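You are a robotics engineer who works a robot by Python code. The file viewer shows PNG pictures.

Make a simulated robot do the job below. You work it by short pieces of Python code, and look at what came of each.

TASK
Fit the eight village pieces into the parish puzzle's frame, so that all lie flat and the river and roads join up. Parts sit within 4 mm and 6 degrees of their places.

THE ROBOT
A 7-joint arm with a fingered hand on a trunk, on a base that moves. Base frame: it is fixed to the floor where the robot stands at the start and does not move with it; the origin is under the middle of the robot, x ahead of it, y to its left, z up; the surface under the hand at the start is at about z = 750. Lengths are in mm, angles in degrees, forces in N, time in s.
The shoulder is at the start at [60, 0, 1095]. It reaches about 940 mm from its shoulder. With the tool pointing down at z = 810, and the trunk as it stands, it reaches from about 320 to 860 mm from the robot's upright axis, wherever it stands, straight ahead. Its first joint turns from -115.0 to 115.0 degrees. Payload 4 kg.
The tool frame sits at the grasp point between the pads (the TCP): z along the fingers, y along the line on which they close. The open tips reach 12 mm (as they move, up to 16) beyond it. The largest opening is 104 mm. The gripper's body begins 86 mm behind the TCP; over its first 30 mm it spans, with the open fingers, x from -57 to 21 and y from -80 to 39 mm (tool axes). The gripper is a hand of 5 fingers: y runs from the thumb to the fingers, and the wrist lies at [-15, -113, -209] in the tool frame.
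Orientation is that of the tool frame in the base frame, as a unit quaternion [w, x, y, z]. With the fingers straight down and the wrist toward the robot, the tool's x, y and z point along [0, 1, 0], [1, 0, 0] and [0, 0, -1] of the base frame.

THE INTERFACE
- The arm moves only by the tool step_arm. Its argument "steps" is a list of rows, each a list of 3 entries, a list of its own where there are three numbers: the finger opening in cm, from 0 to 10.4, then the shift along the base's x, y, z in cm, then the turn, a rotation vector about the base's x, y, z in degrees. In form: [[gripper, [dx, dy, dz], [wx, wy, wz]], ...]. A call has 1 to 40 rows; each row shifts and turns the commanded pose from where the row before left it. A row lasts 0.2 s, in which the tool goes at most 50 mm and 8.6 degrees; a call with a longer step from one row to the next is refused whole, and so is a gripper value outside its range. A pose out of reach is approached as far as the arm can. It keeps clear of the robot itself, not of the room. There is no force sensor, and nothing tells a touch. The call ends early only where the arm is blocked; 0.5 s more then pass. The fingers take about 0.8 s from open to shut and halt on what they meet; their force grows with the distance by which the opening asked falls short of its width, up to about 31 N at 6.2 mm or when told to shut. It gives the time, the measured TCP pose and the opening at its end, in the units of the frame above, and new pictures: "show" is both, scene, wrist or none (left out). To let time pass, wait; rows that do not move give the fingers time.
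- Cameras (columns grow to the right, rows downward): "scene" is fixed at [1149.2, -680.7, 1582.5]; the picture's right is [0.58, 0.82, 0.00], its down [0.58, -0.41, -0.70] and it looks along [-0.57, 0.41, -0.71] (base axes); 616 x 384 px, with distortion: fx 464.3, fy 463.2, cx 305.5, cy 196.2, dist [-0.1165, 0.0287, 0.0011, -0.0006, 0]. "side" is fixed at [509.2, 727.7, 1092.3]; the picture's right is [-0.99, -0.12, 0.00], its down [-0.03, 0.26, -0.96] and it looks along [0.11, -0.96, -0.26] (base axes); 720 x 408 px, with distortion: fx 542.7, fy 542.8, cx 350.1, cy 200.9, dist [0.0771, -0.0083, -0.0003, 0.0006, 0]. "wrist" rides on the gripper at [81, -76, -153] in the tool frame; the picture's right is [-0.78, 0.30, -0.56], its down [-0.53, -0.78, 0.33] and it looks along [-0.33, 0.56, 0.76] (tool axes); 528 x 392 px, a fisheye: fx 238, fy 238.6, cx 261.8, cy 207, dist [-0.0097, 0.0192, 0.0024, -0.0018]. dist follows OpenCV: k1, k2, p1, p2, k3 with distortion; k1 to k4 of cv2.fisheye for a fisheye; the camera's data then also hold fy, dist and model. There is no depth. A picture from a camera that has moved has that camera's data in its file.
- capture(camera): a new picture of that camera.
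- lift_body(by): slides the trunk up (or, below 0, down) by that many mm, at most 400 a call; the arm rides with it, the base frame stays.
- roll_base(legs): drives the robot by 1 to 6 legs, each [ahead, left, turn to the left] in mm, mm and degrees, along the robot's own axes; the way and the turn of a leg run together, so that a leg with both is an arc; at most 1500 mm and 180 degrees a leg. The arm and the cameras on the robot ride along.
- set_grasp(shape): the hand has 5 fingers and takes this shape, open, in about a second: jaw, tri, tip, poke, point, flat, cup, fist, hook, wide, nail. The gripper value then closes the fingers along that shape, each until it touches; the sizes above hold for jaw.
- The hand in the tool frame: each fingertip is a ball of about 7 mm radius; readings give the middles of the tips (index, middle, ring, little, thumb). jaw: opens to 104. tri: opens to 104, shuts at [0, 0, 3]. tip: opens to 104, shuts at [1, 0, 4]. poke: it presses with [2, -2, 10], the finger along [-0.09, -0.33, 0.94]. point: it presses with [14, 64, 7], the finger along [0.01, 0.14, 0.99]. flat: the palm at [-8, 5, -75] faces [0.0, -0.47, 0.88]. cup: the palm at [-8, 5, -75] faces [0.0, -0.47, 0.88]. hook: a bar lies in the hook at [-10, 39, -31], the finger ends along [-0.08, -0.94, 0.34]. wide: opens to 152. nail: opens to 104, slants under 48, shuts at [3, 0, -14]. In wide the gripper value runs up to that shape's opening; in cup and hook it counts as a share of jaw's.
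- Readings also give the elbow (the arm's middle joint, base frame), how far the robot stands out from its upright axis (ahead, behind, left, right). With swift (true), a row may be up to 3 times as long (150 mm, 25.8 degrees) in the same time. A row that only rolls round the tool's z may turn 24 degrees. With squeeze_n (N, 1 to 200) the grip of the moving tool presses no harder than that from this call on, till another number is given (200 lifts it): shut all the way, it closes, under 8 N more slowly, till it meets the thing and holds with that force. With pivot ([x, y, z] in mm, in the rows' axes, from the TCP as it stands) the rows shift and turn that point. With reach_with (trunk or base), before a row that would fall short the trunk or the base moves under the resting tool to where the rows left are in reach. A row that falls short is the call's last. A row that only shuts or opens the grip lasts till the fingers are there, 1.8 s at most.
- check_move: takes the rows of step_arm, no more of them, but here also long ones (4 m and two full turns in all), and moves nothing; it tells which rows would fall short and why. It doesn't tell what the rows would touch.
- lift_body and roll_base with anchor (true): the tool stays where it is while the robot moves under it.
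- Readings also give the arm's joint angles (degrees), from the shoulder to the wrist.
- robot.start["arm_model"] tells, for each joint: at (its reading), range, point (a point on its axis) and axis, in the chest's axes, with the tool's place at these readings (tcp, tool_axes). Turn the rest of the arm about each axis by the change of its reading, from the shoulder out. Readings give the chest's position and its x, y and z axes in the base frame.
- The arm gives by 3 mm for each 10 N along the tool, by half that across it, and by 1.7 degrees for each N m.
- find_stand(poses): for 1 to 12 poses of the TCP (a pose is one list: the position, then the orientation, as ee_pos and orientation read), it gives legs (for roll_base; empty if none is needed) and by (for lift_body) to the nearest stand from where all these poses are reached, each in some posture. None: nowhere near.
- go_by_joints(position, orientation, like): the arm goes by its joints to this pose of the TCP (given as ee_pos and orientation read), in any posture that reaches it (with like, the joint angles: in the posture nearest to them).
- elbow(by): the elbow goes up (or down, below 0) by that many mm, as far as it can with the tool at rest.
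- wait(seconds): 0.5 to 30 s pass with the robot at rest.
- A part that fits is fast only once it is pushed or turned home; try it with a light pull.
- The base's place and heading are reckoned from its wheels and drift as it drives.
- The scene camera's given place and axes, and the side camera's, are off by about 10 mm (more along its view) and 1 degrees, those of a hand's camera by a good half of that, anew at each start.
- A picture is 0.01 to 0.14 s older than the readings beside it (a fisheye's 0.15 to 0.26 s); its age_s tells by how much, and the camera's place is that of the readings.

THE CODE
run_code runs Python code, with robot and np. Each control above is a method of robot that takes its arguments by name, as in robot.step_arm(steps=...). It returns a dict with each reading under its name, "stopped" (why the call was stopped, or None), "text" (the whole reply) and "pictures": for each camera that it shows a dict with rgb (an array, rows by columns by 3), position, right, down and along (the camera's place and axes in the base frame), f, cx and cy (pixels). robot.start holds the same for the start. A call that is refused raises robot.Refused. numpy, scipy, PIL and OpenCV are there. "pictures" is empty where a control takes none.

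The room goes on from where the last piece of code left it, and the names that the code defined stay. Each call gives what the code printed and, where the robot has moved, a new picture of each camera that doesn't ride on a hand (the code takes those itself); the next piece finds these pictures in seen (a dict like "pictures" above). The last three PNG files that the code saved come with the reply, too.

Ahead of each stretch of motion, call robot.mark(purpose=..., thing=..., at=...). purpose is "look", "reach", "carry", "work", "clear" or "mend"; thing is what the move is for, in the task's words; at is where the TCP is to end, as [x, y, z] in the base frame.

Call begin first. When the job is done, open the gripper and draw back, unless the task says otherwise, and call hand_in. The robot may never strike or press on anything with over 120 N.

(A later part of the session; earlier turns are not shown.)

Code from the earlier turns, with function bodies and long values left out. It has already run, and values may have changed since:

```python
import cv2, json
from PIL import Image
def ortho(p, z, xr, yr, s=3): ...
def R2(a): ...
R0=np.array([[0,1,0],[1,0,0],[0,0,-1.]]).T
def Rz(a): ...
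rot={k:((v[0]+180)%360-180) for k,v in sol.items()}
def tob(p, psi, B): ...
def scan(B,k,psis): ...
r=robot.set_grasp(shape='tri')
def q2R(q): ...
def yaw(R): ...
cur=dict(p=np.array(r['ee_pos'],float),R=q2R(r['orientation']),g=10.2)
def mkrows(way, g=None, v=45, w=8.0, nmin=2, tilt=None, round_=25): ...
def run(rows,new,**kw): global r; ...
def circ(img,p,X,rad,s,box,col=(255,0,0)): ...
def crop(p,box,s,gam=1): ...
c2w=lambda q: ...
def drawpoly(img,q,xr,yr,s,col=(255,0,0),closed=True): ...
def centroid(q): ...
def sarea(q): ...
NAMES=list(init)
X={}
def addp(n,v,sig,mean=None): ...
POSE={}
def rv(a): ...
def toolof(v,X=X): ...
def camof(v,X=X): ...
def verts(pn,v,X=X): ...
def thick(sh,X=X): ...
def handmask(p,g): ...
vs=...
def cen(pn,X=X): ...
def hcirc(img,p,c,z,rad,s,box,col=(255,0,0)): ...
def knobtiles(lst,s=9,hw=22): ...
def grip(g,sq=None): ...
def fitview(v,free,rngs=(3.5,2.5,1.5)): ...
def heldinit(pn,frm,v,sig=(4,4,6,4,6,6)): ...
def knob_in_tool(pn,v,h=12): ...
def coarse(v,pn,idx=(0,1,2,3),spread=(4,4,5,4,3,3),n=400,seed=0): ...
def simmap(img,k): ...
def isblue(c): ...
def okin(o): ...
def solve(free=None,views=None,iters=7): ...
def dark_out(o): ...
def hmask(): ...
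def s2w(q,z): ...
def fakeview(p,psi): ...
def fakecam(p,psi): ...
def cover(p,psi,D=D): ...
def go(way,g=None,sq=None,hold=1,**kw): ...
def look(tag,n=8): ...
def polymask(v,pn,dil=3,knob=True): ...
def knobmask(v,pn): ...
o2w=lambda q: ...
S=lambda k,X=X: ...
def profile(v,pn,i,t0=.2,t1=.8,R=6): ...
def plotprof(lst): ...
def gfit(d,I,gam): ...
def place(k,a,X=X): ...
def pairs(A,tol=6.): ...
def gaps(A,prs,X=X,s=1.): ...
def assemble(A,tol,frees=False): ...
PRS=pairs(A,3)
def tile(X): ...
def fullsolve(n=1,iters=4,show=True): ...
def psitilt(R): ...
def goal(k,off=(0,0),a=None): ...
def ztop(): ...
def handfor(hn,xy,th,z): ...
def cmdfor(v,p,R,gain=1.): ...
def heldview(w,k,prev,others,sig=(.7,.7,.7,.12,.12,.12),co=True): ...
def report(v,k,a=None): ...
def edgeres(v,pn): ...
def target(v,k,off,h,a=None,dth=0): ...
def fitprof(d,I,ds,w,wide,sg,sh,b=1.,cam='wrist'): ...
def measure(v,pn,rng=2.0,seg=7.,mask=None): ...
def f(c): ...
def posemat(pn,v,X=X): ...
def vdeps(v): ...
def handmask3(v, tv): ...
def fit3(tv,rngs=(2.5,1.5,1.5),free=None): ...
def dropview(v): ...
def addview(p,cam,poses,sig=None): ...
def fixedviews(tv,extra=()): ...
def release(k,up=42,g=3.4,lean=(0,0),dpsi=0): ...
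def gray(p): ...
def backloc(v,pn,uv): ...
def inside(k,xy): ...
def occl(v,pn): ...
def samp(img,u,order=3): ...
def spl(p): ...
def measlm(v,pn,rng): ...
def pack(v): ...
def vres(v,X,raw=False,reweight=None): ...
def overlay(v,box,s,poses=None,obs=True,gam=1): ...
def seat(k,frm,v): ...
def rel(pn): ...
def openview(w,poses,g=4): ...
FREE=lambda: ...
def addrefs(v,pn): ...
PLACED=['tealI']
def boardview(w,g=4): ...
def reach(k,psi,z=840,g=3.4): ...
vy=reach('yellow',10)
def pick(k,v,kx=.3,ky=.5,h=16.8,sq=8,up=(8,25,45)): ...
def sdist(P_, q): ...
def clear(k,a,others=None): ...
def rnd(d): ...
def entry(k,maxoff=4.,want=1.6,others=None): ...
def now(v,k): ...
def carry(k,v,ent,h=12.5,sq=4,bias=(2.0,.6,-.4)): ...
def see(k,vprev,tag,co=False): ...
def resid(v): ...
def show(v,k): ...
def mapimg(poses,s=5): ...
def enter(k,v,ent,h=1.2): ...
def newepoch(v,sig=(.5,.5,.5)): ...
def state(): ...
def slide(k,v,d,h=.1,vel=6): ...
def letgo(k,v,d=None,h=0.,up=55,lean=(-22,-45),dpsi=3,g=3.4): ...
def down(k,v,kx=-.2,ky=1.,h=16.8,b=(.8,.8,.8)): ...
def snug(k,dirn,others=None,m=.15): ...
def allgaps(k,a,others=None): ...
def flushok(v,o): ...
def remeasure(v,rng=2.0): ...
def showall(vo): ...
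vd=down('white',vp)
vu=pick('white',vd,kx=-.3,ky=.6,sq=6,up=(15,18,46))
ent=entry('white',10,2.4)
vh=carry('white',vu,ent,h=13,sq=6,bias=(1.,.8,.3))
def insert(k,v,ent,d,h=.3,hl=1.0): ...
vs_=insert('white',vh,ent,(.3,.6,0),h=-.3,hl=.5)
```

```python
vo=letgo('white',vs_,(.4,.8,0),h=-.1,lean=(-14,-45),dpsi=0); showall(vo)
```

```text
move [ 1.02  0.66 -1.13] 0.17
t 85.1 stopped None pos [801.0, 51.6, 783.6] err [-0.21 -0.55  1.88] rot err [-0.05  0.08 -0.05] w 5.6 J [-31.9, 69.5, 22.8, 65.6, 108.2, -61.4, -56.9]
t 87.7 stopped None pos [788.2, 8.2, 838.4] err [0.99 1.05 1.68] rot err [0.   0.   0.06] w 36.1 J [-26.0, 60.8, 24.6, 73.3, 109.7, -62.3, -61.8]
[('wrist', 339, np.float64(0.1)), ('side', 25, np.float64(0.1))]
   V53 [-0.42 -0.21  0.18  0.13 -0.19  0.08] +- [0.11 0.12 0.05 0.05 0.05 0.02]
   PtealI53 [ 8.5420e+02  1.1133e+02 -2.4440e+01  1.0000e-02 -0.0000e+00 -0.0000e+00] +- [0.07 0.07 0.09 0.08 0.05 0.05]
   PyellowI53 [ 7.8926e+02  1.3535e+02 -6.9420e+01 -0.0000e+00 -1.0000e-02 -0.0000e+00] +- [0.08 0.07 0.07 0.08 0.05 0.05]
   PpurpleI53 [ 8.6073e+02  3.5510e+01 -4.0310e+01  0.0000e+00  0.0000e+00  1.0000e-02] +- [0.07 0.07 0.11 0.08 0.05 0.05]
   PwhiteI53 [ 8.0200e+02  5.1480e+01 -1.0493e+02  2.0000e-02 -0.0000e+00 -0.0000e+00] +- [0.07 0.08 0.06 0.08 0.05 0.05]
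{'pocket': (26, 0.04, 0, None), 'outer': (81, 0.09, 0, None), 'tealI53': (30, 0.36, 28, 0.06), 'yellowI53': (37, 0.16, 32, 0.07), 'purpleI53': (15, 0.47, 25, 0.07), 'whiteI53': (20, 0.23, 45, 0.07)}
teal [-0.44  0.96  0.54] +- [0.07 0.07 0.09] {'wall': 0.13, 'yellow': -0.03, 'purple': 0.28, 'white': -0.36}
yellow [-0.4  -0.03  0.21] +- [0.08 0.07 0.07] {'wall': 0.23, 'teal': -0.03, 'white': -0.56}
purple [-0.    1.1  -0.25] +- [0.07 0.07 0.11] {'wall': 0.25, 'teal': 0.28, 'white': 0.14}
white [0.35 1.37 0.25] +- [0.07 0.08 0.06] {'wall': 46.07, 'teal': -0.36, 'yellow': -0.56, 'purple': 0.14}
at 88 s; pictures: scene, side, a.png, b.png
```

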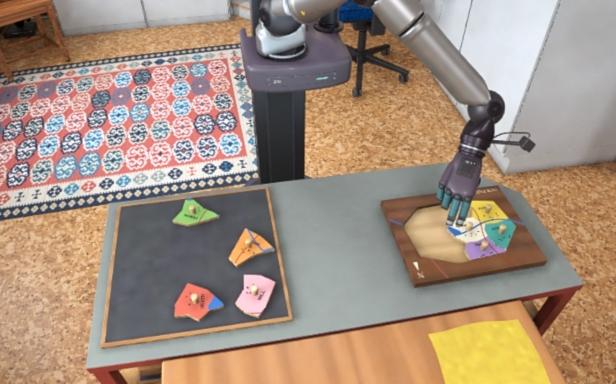

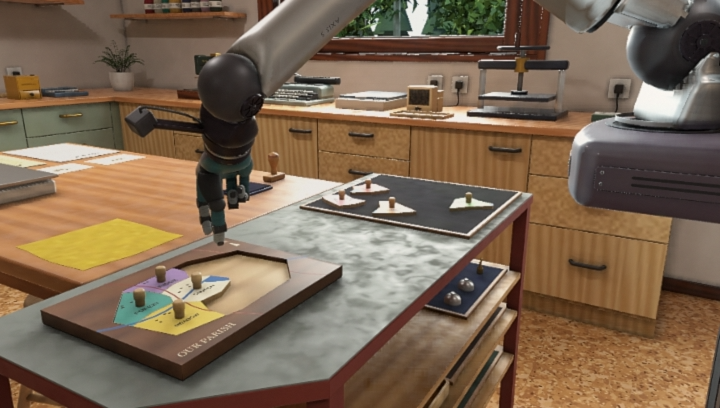

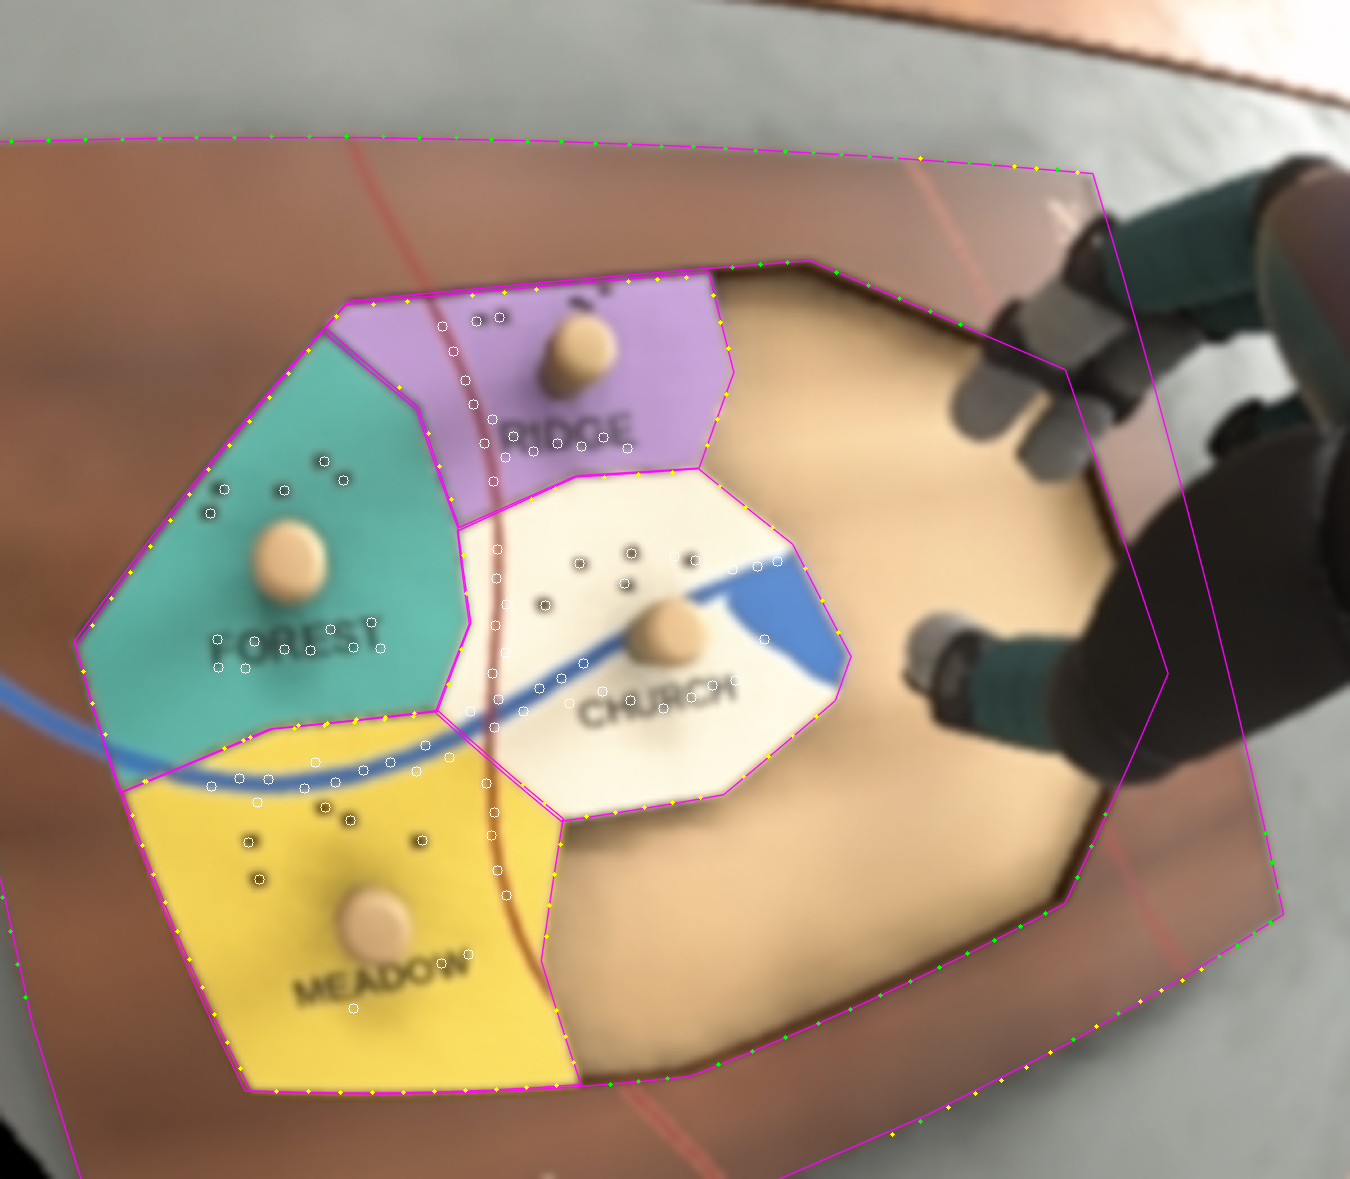

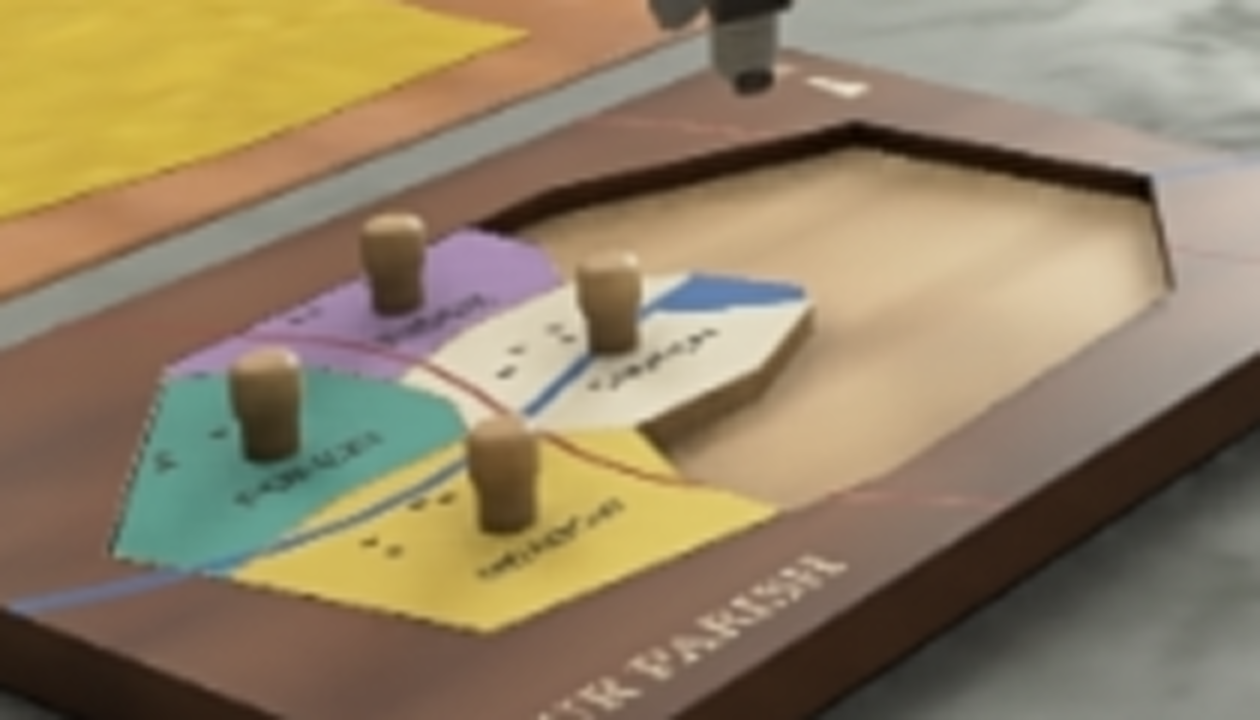

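```python
base={POSE[pn][0]:rel(pn) for pn in PLACED}
def sim(order,dirs):
    oth=dict(base)
    for k in order:
        print('--',k); e=entry(k,15,2.5,oth); 
        if k!=order[-1]: oth[k]=X['A'+k]+snug(k,dirs[k],oth,m=0.)
    return oth
dirs={'pink':(-.3,1),'red':(.6,.8),'green':(-.6,.8),'orange':(.2,-1)}
oth=sim(['pink','red','green','orange'],dirs)
print(); sim(['pink','red','orange','green'],dirs)
Image.fromarray(mapimg(list(oth.items()))).save('a.png')
```

```text
-- pink
entry [-0.29 -0.21  0.22] {'wall': 0.34, 'yellow': 0.57, 'white': 0.35} nominal {'wall': 0.59, 'yellow': 0.19, 'white': 0.05}
snug [-0.4   0.47  0.16] {'wall': -0.0, 'yellow': -0.0, 'white': 0.73}
-- red
entry [-7.05 -3.62 -0.01] {'wall': 2.59, 'purple': 7.42, 'white': 2.58, 'pink': 13.76} nominal {'wall': 0.56, 'purple': 1.17, 'white': 1.57, 'pink': 12.23}
snug [ 0.26  1.64 -0.04] {'wall': 1.09, 'purple': 0.0, 'white': 0.1, 'pink': 11.05}
-- green
entry [-0.03  1.33  0.01] {'wall': -0.43, 'white': 0.98, 'pink': -0.41, 'red': -0.22} nominal {'wall': -1.68, 'white': 1.62, 'pink': 0.83, 'red': -0.34}
snug [-0.09  0.93  0.08] {'wall': -0.82, 'white': 1.23, 'pink': -0.01, 'red': -0.17}
-- orange
entry [0.1  0.37 0.16] {'wall': 1.09, 'white': 8.68, 'red': 1.27, 'green': 1.08} nominal {'wall': 0.73, 'white': 9.05, 'red': 1.34, 'green': 1.08}

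-- pink
entry [-0.29 -0.21  0.22] {'wall': 0.34, 'yellow': 0.57, 'white': 0.35} nominal {'wall': 0.59, 'yellow': 0.19, 'white': 0.05}
snug [-0.4   0.47  0.16] {'wall': -0.0, 'yellow': -0.0, 'white': 0.73}
-- red
entry [-7.05 -3.62 -0.01] {'wall': 2.59, 'purple': 7.42, 'white': 2.58, 'pink': 13.76} nominal {'wall': 0.56, 'purple': 1.17, 'white': 1.57, 'pink': 12.23}
snug [ 0.26  1.64 -0.04] {'wall': 1.09, 'purple': 0.0, 'white': 0.1, 'pink': 11.05}
-- orange
entry [-1.94  1.96  0.  ] {'wall': 1.99, 'white': 7.83, 'red': 2.0} nominal {'wall': 0.73, 'white': 9.05, 'red': 1.34}
snug [ 0.3  -0.92  0.07] {'wall': -0.0, 'white': 9.91, 'red': 1.42}
-- green
entry [-0.03  1.33  0.01] {'wall': -0.43, 'white': 0.98, 'pink': -0.41, 'red': -0.22, 'orange': 2.13} nominal {'wall': -1.68, 'white': 1.62, 'pink': 0.83, 'red': -0.34, 'orange': 1.39}
at 88 s; pictures: a.png
```

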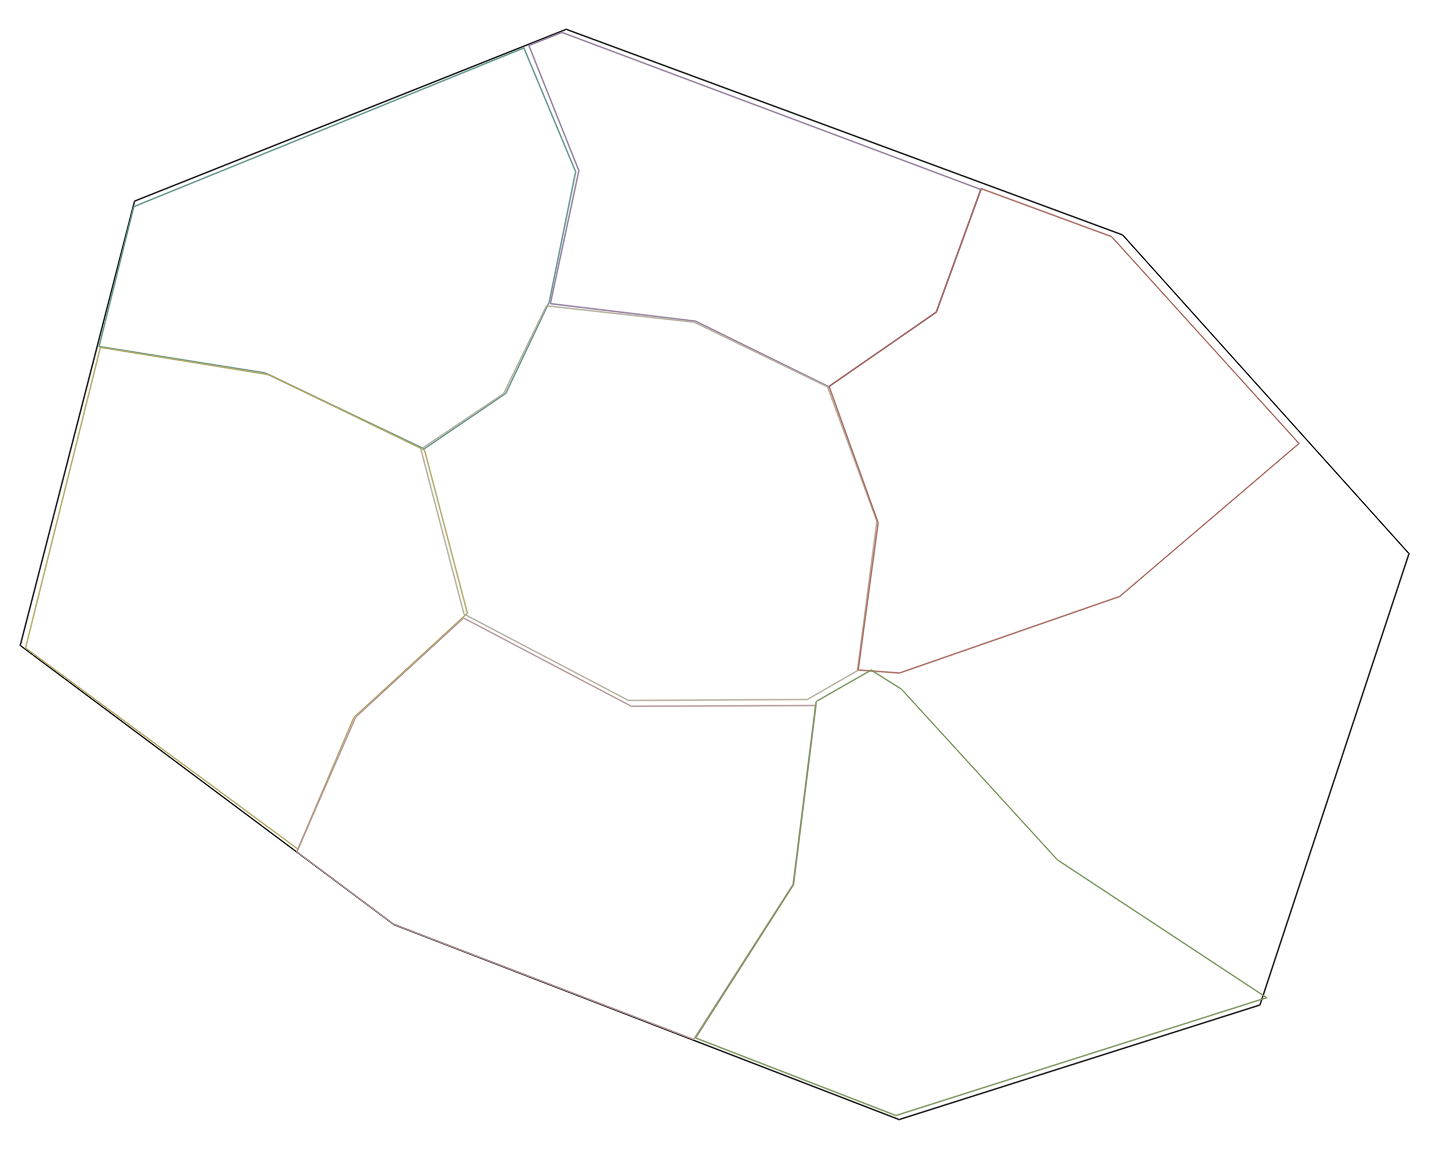

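```python
def cshape(k):
    q=S(k)
    if k!='green': return q
    a=X['Agreen']; p=q@R2(a[2]).T+a[:2]; w0,w1=S('pocket')[4],S('pocket')[5]; e=(w1-w0)/np.linalg.norm(w1-w0); n=np.array([e[1],-e[0]]); d=(p-w0)@n+X['gap'][1]; out=[]
    for i in range(len(p)):
        j=(i+1)%len(p)
        if d[i]<=0: out.append(p[i])
        if d[i]*d[j]<0: out.append(p[i]+(p[j]-p[i])*d[i]/(d[i]-d[j]))
    return (np.array(out)-a[:2])@R2(a[2])
CS={}
def updcs(): CS.update({k:cshape(k) for k in NAMES})
updcs()
def cplace(k,a): return CS[k]@R2(a[2]).T+a[:2]
def clear(k,a,others=None):
    q=cplace(k,a); pk=S('pocket'); out={'wall':min((-sdist(q,pk)).min(),sdist(pk,q).min())}
    for k2,a2 in (others if others is not None else {POSE[pn][0]:rel(pn) for pn in PLACED}).items():
        q2=cplace(k2,a2); d=min(sdist(q,q2).min(),sdist(q2,q).min())
        if d<8: out[k2]=d
    return out
def allgaps(k,a,others=None):
    q=cplace(k,a); pk=S('pocket'); out=[-sdist(q,pk),sdist(pk,q)]
    for k2,a2 in (others if others is not None else {POSE[pn][0]:rel(pn) for pn in PLACED}).items():
        q2=cplace(k2,a2); out+=[sdist(q,q2),sdist(q2,q)]
    return np.concatenate(out)
dirs={'pink':(-.3,1),'red':(.6,.8),'green':(-.9,-.4),'orange':(-.3,-1)}
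print('X'); sim(['green','pink','orange','red'],dirs)
dirs={'pink':(-.3,1),'red':(.6,.8),'green':(-.9,.4),'orange':(-.3,-1)}
print('Y'); sim(['pink','green','orange','red'],dirs)
print('Y2'); sim(['pink','green','red','orange'],dirs)
T=[]
for v,pn in ((vy,'green0'),(vs[2],'red0')):
    c=cen(pn); xr=(c[0]-60,c[0]+60.01); yr=(c[1]-60,c[1]+60.01); im=ortho(camof(v),X['zb'][0],xr,yr,6); k=POSE[pn][0]
    for q in cplace(k,X['P'+pn]): cv2.circle(im,(int((yr[1]-q[1])*6),int((xr[1]-q[0])*6)),2,(255,255,255),-1)
    T.append(im)
Image.fromarray(np.hstack(T)).save('a.png')
```

```text
X
-- green
entry [0.33 0.29 0.06] {'wall': 1.15, 'white': 1.18} nominal {'wall': 0.72, 'white': 1.62}
snug [-0.62 -0.61  0.06] {'wall': -0.0, 'white': 2.46}
-- pink
entry [-0.29 -0.21  0.21] {'wall': 0.34, 'yellow': 0.57, 'white': 0.35, 'green': 0.91} nominal {'wall': 0.59, 'yellow': 0.19, 'white': 0.05, 'green': 1.1}
snug [-0.4   0.47  0.16] {'wall': -0.0, 'yellow': -0.0, 'white': 0.73, 'green': 1.58}
-- orange
entry [ 0.22  0.07 -0.09] {'wall': 0.77, 'green': 0.78} nominal {'wall': 0.73, 'green': 0.62}
snug [ 0.3  -0.92  0.07] {'wall': 0.0, 'green': 1.45}
-- red
entry [ 0.37  0.3  -0.11] {'wall': 0.52, 'purple': 0.64, 'white': 1.36, 'green': 0.49, 'orange': 1.14} nominal {'wall': 0.56, 'purple': 1.17, 'white': 1.57, 'green': 0.09, 'orange': 0.61}
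Y
-- pink
entry [-0.29 -0.21  0.22] {'wall': 0.34, 'yellow': 0.57, 'white': 0.35} nominal {'wall': 0.59, 'yellow': 0.19, 'white': 0.05}
snug [-0.4   0.47  0.16] {'wall': -0.0, 'yellow': -0.0, 'white': 0.73}
-- green
entry [0.04 0.02 0.09] {'wall': 0.8, 'white': 1.57, 'pink': 0.81} nominal {'wall': 0.72, 'white': 1.62, 'pink': 0.83}
snug [-0.64  0.98  0.1 ] {'wall': 0.0, 'white': 1.68, 'pink': -0.0}
-- orange
entry [ 0.71  1.31 -0.05] {'wall': 1.38, 'white': 7.64, 'green': 1.39} nominal {'wall': 0.73, 'green': 1.55}
snug [ 0.3  -0.92  0.07] {'wall': 0.0, 'green': 2.37}
-- red
entry [ 0.29  0.28 -0.11] {'wall': 0.59, 'purple': 0.72, 'white': 1.39, 'green': 0.56, 'orange': 1.06} nominal {'wall': 0.56, 'purple': 1.17, 'white': 1.57, 'green': 0.23, 'orange': 0.61}
Y2
-- pink
entry [-0.29 -0.21  0.22] {'wall': 0.34, 'yellow': 0.57, 'white': 0.35} nominal {'wall': 0.59, 'yellow': 0.19, 'white': 0.05}
snug [-0.4   0.47  0.16] {'wall': -0.0, 'yellow': -0.0, 'white': 0.73}
-- green
entry [0.04 0.02 0.09] {'wall': 0.8, 'white': 1.57, 'pink': 0.81} nominal {'wall': 0.72, 'white': 1.62, 'pink': 0.83}
snug [-0.64  0.98  0.1 ] {'wall': 0.0, 'white': 1.68, 'pink': -0.0}
-- red
entry [ 0.29  0.29 -0.11] {'wall': 0.59, 'purple': 0.71, 'white': 1.37, 'green': 0.56} nominal {'wall': 0.56, 'purple': 1.17, 'white': 1.57, 'green': 0.23}
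snug [ 0.26  1.64 -0.04] {'wall': 1.09, 'purple': 0.0, 'white': 0.1, 'green': 0.39}
-- orange
entry [-0.03  0.58  0.13] {'wall': 1.28, 'green': 1.3, 'red': 1.29} nominal {'wall': 0.73, 'green': 1.55, 'red': 1.34}
at 88 s; pictures: a.png
```

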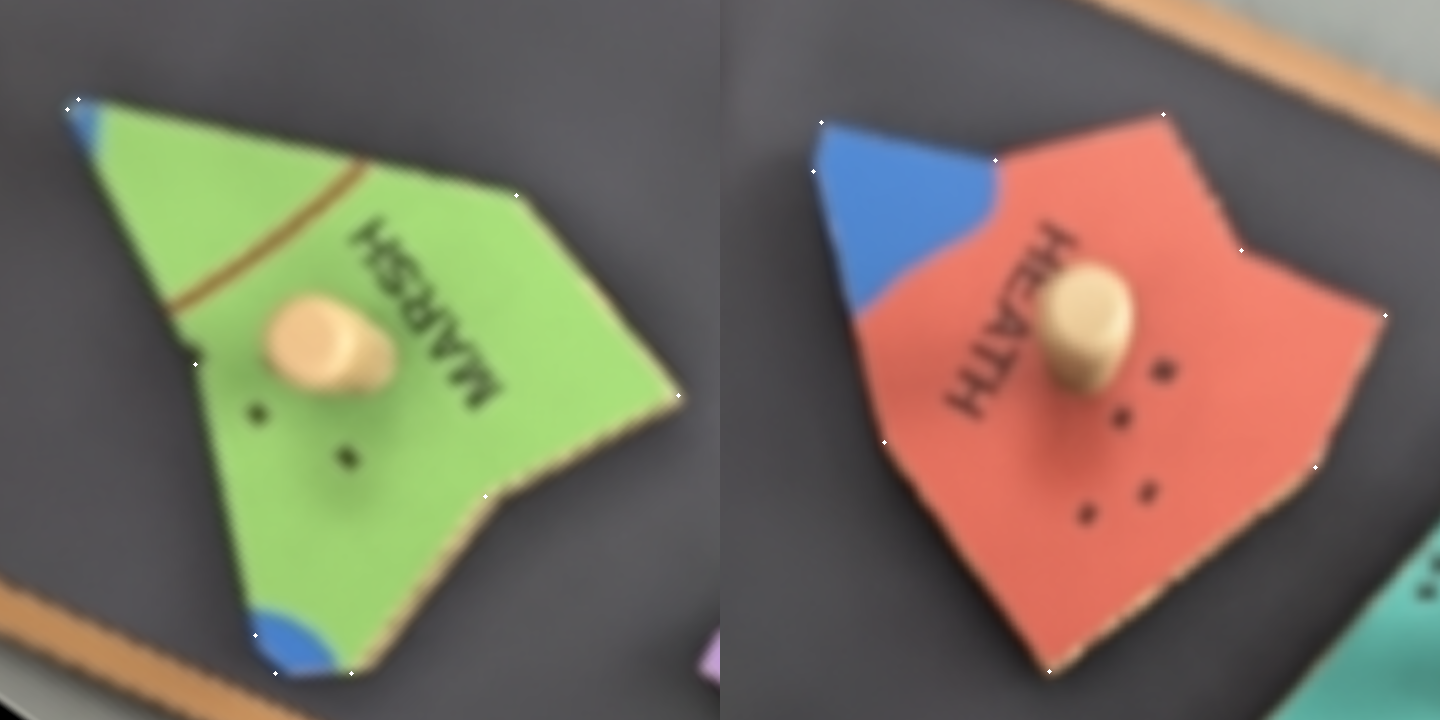

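```python
Pg=place('green',X['Agreen']); Pr=place('red',X['Ared']); print(Pg[:4].round(1),Pr[[7,8,0]].round(1))
PRS.append(('red',8,'green',1,0.1,.9,8.))
vp=reach('pink',-105)
e=vres(vp,X,True); assert np.median(np.abs(e))<.3 and sum(o['pn']=='pink0' for o in vp['obs'])>15
Image.fromarray(overlay(vp,(0,60,400,392),3.3)).save('b.png')
fullsolve(1); updcs(); print(addrefs(vp,'pink0')); state()
vd=down('pink',vp)
Image.fromarray(overlay(vd,(150,150,370,350),5)).save('a.png')
```

```text
[[-56.8 -67.3]
 [-22.6 -36.2]
 [-18.8 -30.1]
 [-25.1 -19.1]] [[ 10.2 -32.2]
 [-19.2 -28.2]
 [-19.8 -36.5]]
t 90.9 stopped None pos [670.2, -446.2, 840.7] err [ 0.55 -0.72  0.7 ] rot err [-0.13 -0.1   0.18] w 36.1 J [12.2, 60.0, 13.3, 70.4, 119.6, -56.9, -67.4]
pink_pre n 51 med 0.097
   V55 [ 1.84 -0.31 -0.89 -0.05  0.01  0.04] +- [0.09 0.1  0.17 0.05 0.07 0.04]
{'pink0': (26, 0.07), 'red0': (11, 0.13), 'orange0': (14, 0.16)}
knob in tool [-2.51  0.89 64.21]
zb [762.88] [0.34]
zf [765.59] [0.34]
gap [0.55 0.74] [0.13 0.13]
Cwrist [ 6.61 -7.81 -1.96  0.03  0.22  0.22] [0.2  0.2  0.31 0.03 0.03 0.03]
Ppocket [7.8928e+02 3.8900e+01 1.6000e-01] [0.92 0.92 0.37]
11
teal [-0.61  0.74  0.28] +- [0.16 0.16 0.09] {'wall': 0.32, 'yellow': -0.15, 'purple': -0.07, 'white': -0.5}
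yellow [-0.36 -0.08  0.18] +- [0.17 0.16 0.08] {'wall': 0.27, 'teal': -0.15, 'white': -0.47}
purple [ 0.02  1.12 -0.31] +- [0.16 0.16 0.12] {'wall': 0.15, 'teal': -0.07, 'white': 0.11}
white [0.33 1.22 0.1 ] +- [0.16 0.16 0.07] {'wall': 45.95, 'teal': -0.5, 'yellow': -0.47, 'purple': 0.11}
t 92.3 stopped None pos [667.4, -445.0, 781.2] err [0.58 0.43 1.41] rot err [-0.13 -0.1   0.18] w 36.1 J [10.8, 66.3, 10.5, 68.9, 118.0, -52.8, -63.3]
pink_down n 58 med 0.118
   V56 [ 1.18 -0.26  0.02 -0.05 -0.09  0.01] +- [0.06 0.06 0.13 0.04 0.08 0.03]
{'pink0': (37, 0.1), 'red0': (12, 0.15), 'orange0': (9, 0.16)}
knob in tool [-0.02 -0.54  5.46]
at 92 s; pictures: scene, side, b.png, a.png
```

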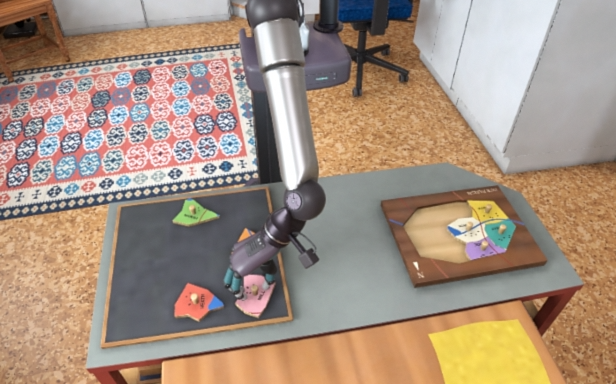

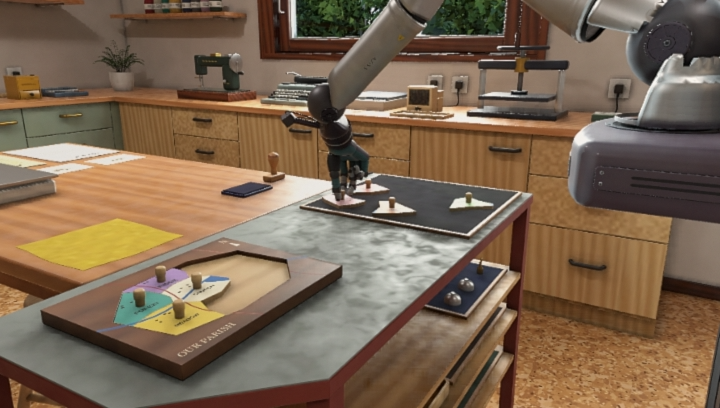

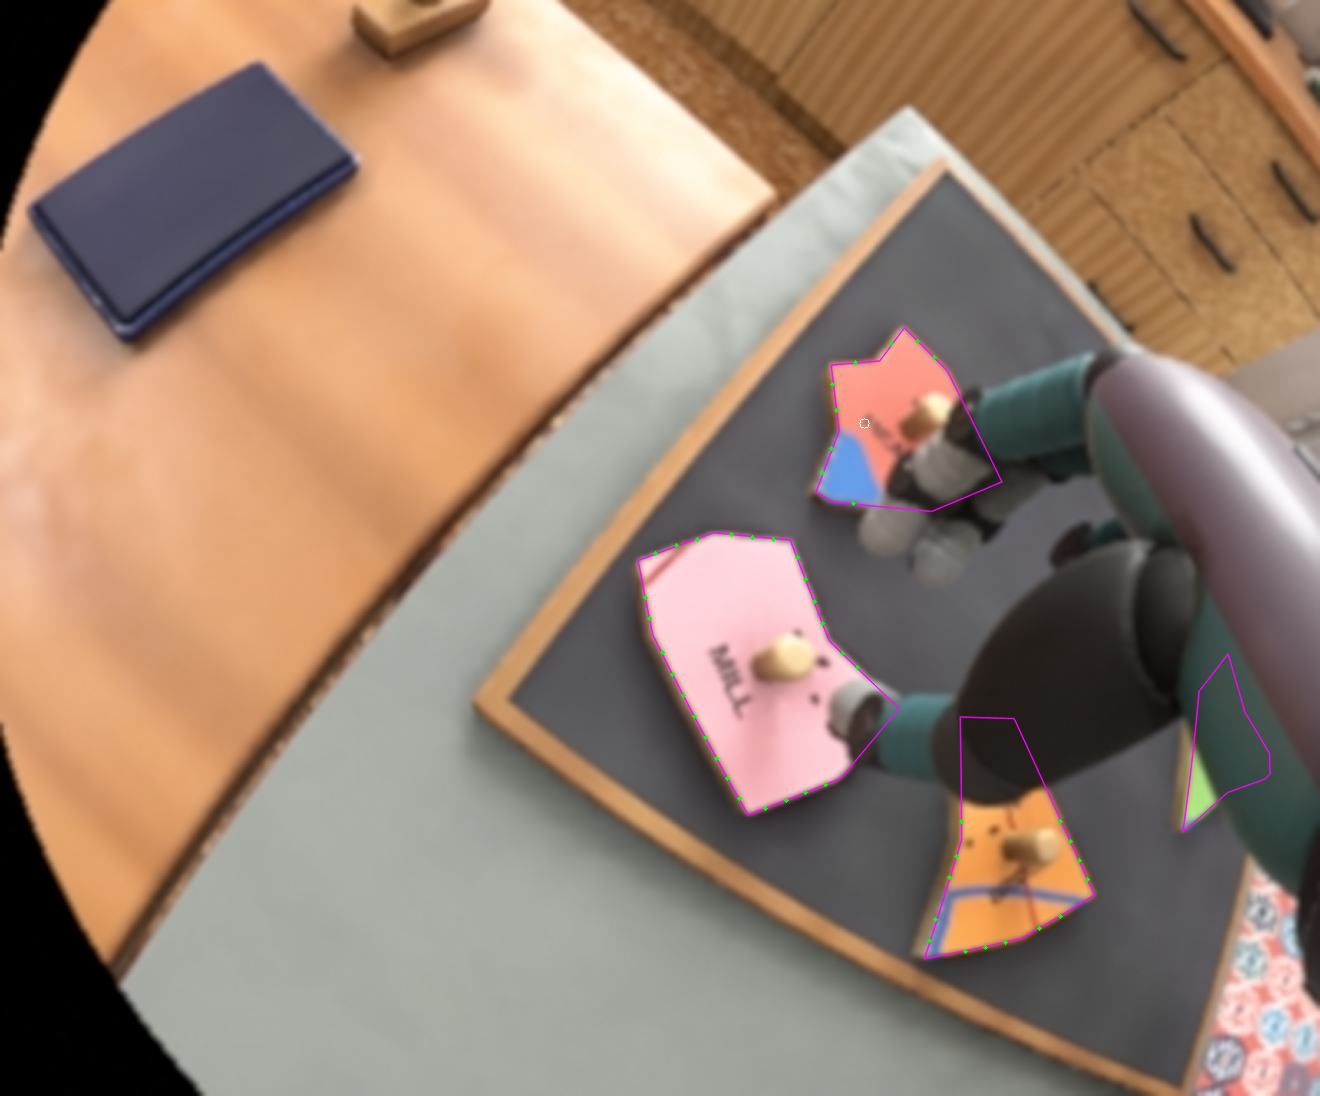

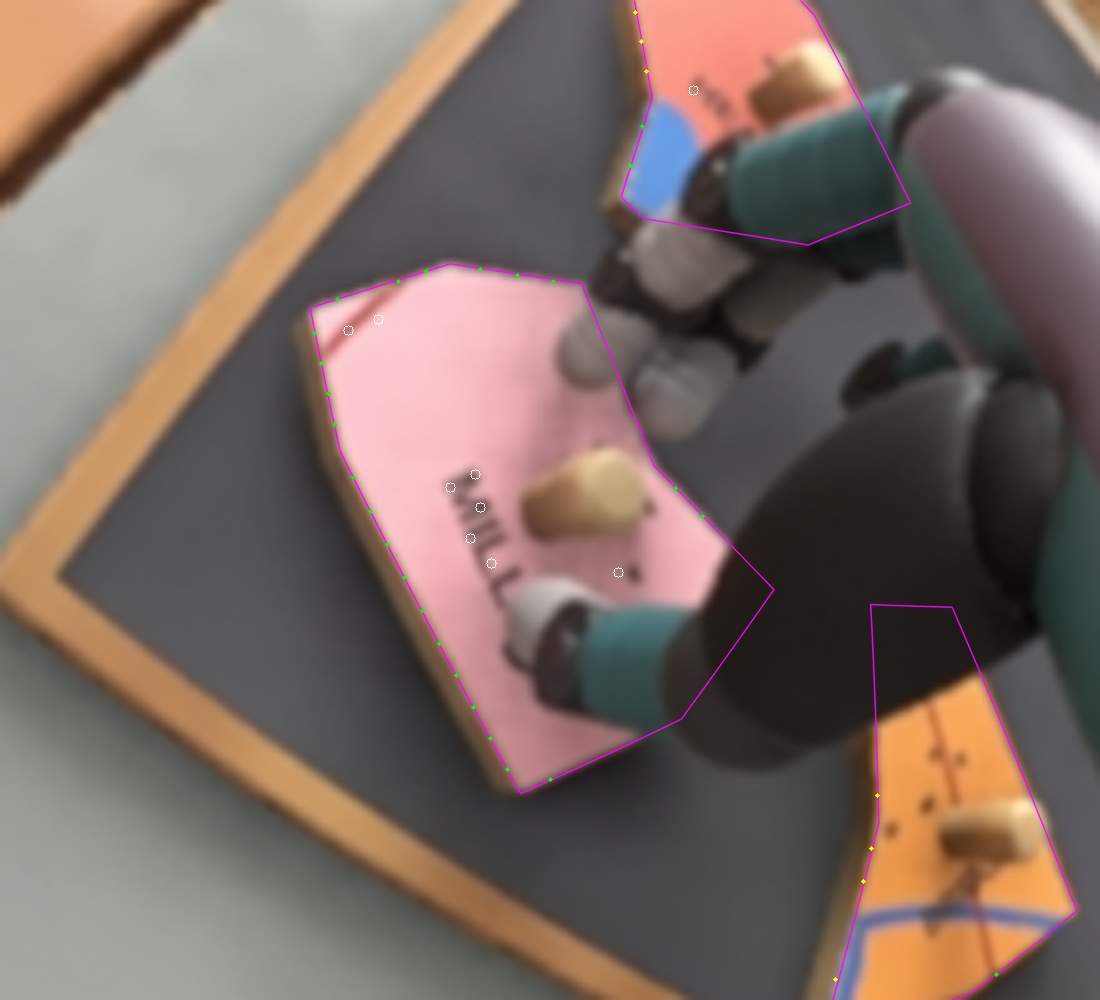

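```python
vu=pick('pink',vd,kx=-.3,ky=.6,sq=6,up=(3,22,46))
Image.fromarray(overlay(vu,(180,170,340,330),7)).save('a.png')
ent=entry('pink',6,2.2)
```

```text
t 94.7 stopped None pos [668.9, -445.2, 779.8] err [ 1.5  -0.79  0.67] rot err [-0.13 -0.1   0.3 ] w 6.5 J [10.6, 66.4, 10.5, 68.9, 117.9, -52.8, -63.1]
[ 0.58  1.02 -0.66] [[9.0, 5.9, 3.6], [-9.1, 2.4, 2.0], [-24.5, -6.0, -62.0], [-36.3, -8.0, -68.0], [-0.1, -14.6, 2.2]]
t 96.1 stopped None pos [670.0, -422.5, 826.1] err [-0.4  -0.09  0.97] rot err [-0.13 -0.1   0.3 ] w 6.4 J [9.9, 60.1, 12.6, 73.0, 119.2, -56.3, -63.6]
[[9.0, 5.9, 3.6], [-9.1, 2.4, 2.0], [-25.9, -4.1, -66.3], [-37.5, -4.4, -70.6], [-0.1, -14.6, 2.2]]
coarse pinkH57 [-9.000e-01 -1.000e-01  1.064e+02 -1.600e+01  0.000e+00  0.000e+00] -72.9
pink_up n 50 med 0.06
   PpinkH57 [-1.1000e+00 -7.0000e-02  1.0564e+02 -1.5100e+01 -1.7900e+00  1.1300e+00] +- [0.07 0.07 0.12 0.12 0.29 0.17]
pink_up n 73 med 0.059
   V57 [ 0.71 -1.38 -1.27  0.01 -0.06  0.03] +- [0.19 0.21 0.22 0.07 0.1  0.07]
entry [-0.33 -0.36  0.15] {'wall': 0.37, 'yellow': 0.61, 'white': 0.37} nominal {'wall': 0.6, 'yellow': 0.07, 'white': 0.15}
at 96 s; pictures: scene, side, a.png
```

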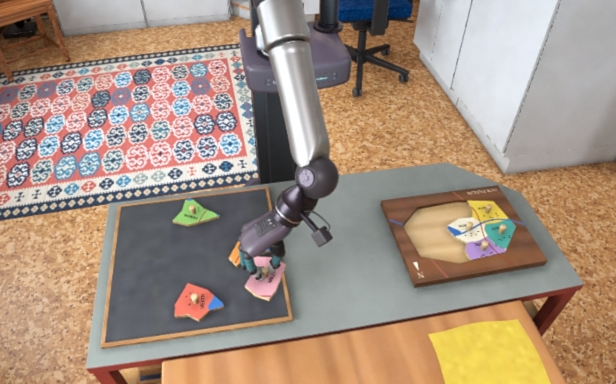

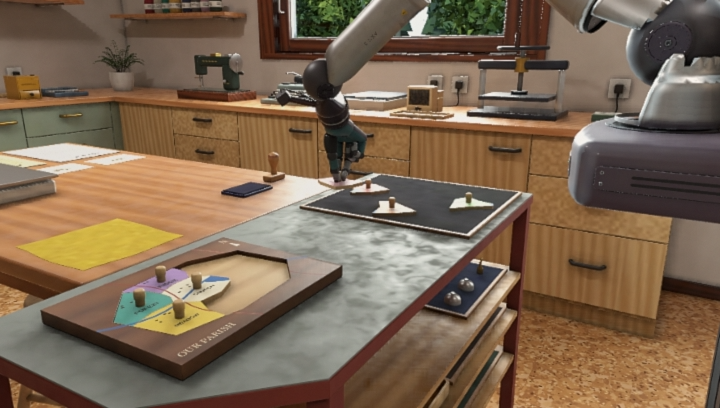

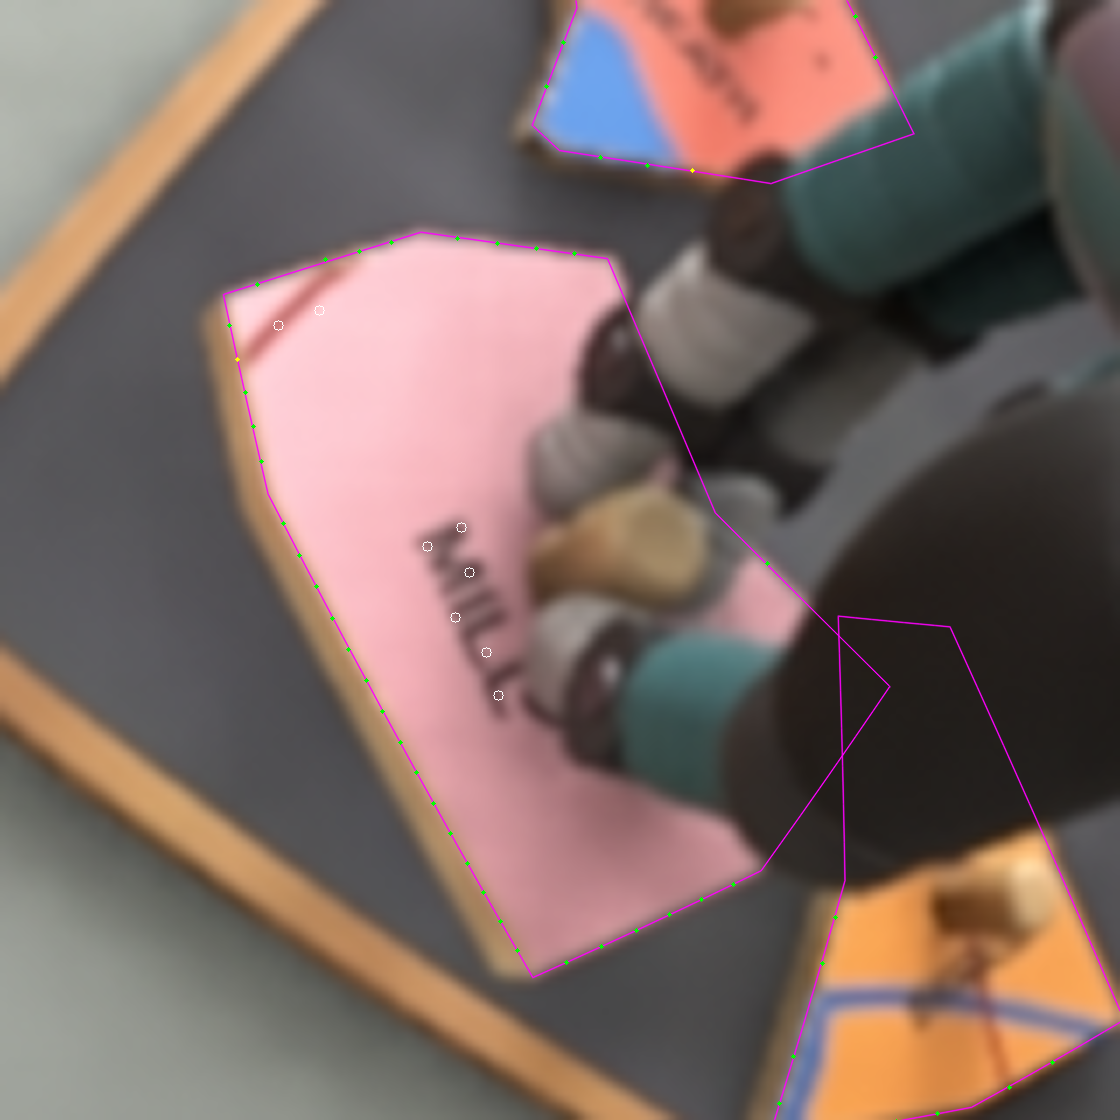

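```python
def pose3(k,d,h,tau):
    xy,th=goal(k,a=X['A'+k]+np.array(d,float)); return np.r_[xy,ztop()+h],rv([tau[0],tau[1],0])@Rz(th)
def clear3(k,t,R,margin=.3):
    q=CS[k]; D=np.vstack([np.linspace(q[i],q[(i+1)%len(q)],max(2,int(np.linalg.norm(q[(i+1)%len(q)]-q[i])*2))) for i in range(len(q))])
    top=t+D@R[:,:2].T; bot=top-R[:,2]*X['th'][0]; zs=ztop()+margin; low=bot[:,2]<zs; f=X['Ppocket']; out={}
    s=np.clip((zs-bot[:,2])/(top[:,2]-bot[:,2]),0,1); mid=bot+(top-bot)*s[:,None]; L=lambda p:(p[:,:2]-f[:2])@R2(f[2])
    obst={'wall':lambda p:-sdist(p,S('pocket'))}
    for pn in PLACED: obst[POSE[pn][0]]=lambda p,pn=pn:sdist(p,cplace(POSE[pn][0],rel(pn)))
    for n,fn in obst.items():
        c=np.minimum(fn(L(bot)),fn(L(mid)))
        if c.min()>6: continue
        ov=c<.3
        out[n]=(round(float(c[low].min()),2) if low.any() else None,'over %.1f'%(bot[ov&~low,2].min()-ztop()) if (ov&~low).any() else '', 'depth %.1f'%(ztop()-bot[c.argmin(),2]))
    out['bottom over floor']=(round(float(bot[:,2].min()-ztop()+X['th'][0]),1),round(float(bot[:,2].max()-ztop()+X['th'][0]),1)); return out
def cmd3(v,t,R,gain=1.):
    a=X['P'+v['hn']]; M=rv([a[4],a[5],0])@Rz(a[2]); Rh=R@M.T
    return cmdfor(v,t-Rh@np.array([a[0],a[1],a[3]]),Rh@R0,gain)
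n_=np.array([.933,-.36]); u_=np.array([-.36,-.933]); tau=lambda n,al:al*np.array([-n[1],n[0]])
for s,e,h,al in ((-1.3,1.5,7,7),(-1.3,1.5,6.5,7),(1.1,.8,6.5,7),(1.0,.6,4,4),(.6,.5,1,0)):
    d=ent+np.r_[s*n_+e*u_,0]; print(s,e,h,al,clear3('pink',*pose3('pink',d,h,tau(n_,al))))
```

```text
-1.3 1.5 7 7 {'wall': (13.93, 'over 2.0', 'depth -3.0'), 'yellow': (2.47, '', 'depth -1.9'), 'white': (2.08, '', 'depth 4.6'), 'bottom over floor': (2.2, 10.9)}
-1.3 1.5 6.5 7 {'wall': (9.93, 'over 1.5', 'depth -2.5'), 'yellow': (2.4, '', 'depth -1.4'), 'white': (2.02, '', 'depth 5.1'), 'bottom over floor': (1.7, 10.4)}
1.1 0.8 6.5 7 {'wall': (12.06, '', 'depth -2.5'), 'yellow': (1.21, '', 'depth 5.0'), 'white': (-0.29, '', 'depth 5.1'), 'bottom over floor': (1.7, 10.4)}
1.0 0.6 4 4 {'wall': (0.9, '', 'depth 1.7'), 'yellow': (0.88, '', 'depth 4.2'), 'white': (-0.51, '', 'depth 6.0'), 'bottom over floor': (1.2, 6.2)}
0.6 0.5 1 0 {'wall': (0.97, '', 'depth 6.9'), 'yellow': (0.85, '', 'depth 6.9'), 'white': (-0.28, '', 'depth 6.9'), 'bottom over floor': (1.0, 1.0)}
at 96 s; pictures: none, as the robot has not moved
```

```python
def carry3(k,v,t,R,bias=(.5,.8,0.),sq=6,zt=828):
    a=X['P'+v['hn']]; M=rv([a[4]*.7,a[5]*.7,0])@Rz(a[2]); Rh=R@M.T; p=t-Rh@np.array([a[0]+.8,a[1],a[3]]); ps,tl=psitilt(Rh@R0)
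    ps=cur['psi']+rot[k]+(ps-cur['psi']-rot[k]+180)%360-180; pc=p-np.array(bias); print('to',pc.round(1),round(ps,1),tl.round(2))
    go([(np.r_[pc[:2],zt],ps),(pc,ps)],tilt=tl,v=45,hold=2,sq=sq,round_=25); print(r['fingertips'])
    v2=see(k,v,'hover',co=True); print(clear3(k,*posemat(v2['hn'],v2))); return v2
D=lambda s,e:ent+np.r_[s*n_+e*u_,0]
vh=carry3('pink',vu,*pose3('pink',D(-1.3,1.5),16.5,tau(n_,7)),zt=832); show(vh,'pink')
```

```text
to [739.2  66.8 797.5] 15.1 [3.94 6.09 0.  ]
t 100.1 stopped None pos [740.6, 67.0, 798.5] err [1.41 0.21 1.01] rot err [ 0.16  0.02 -0.07] w 3.6 J [-7.7, 59.7, 34.4, 92.2, 97.1, -14.3, -119.6]
[[9.0, 5.9, 3.6], [-8.7, 3.0, 3.7], [-24.3, -4.8, -62.2], [-36.5, -5.5, -69.0], [0.0, -15.8, 2.8]]
coarse pinkH58 [-1.900e+00 -1.000e-01  1.092e+02 -1.510e+01 -1.800e+00  1.100e+00] -64.8
[('wrist', 208, np.float64(0.13)), ('side', 10, np.float64(0.86))]
   PpinkH58 [-1.4100e+00  9.0000e-02  1.0922e+02 -1.5550e+01 -1.8400e+00  2.2100e+00] +- [0.15 0.12 0.28 0.28 0.53 0.37]
   V58 [-0.34 -2.73  0.97  0.12 -0.15  0.05] +- [0.04 0.06 0.07 0.04 0.03 0.02]
piece - goal [-4.92 -2.64] yaw 3.55 height over seat 17.66 corners 12.62 22.41 tool-cmd [-1.18 -0.47  1.51]
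clearance {'wall': -4.55, 'yellow': 4.95, 'white': 3.01}
{'pinkH58': (34, 0.25, 12, 0.06), 'pocket': (16, 0.24, 0, None), 'outer': (76, 0.12, 0, None), 'tealI53': (10, 0.31, 8, 0.09), 'yellowI53': (13, 0.15, 25, 0.1), 'purpleI53': (3, 0.2, 0, None), 'whiteI53': (3, 0.33, 8, 0.12)}
{'wall': (None, 'over 11.8', 'depth -13.8'), 'yellow': (None, '', 'depth -8.6'), 'white': (None, '', 'depth -4.9'), 'bottom over floor': (12.7, 22.5)}
at 100 s; pictures: scene, side, a.png, b.png
```

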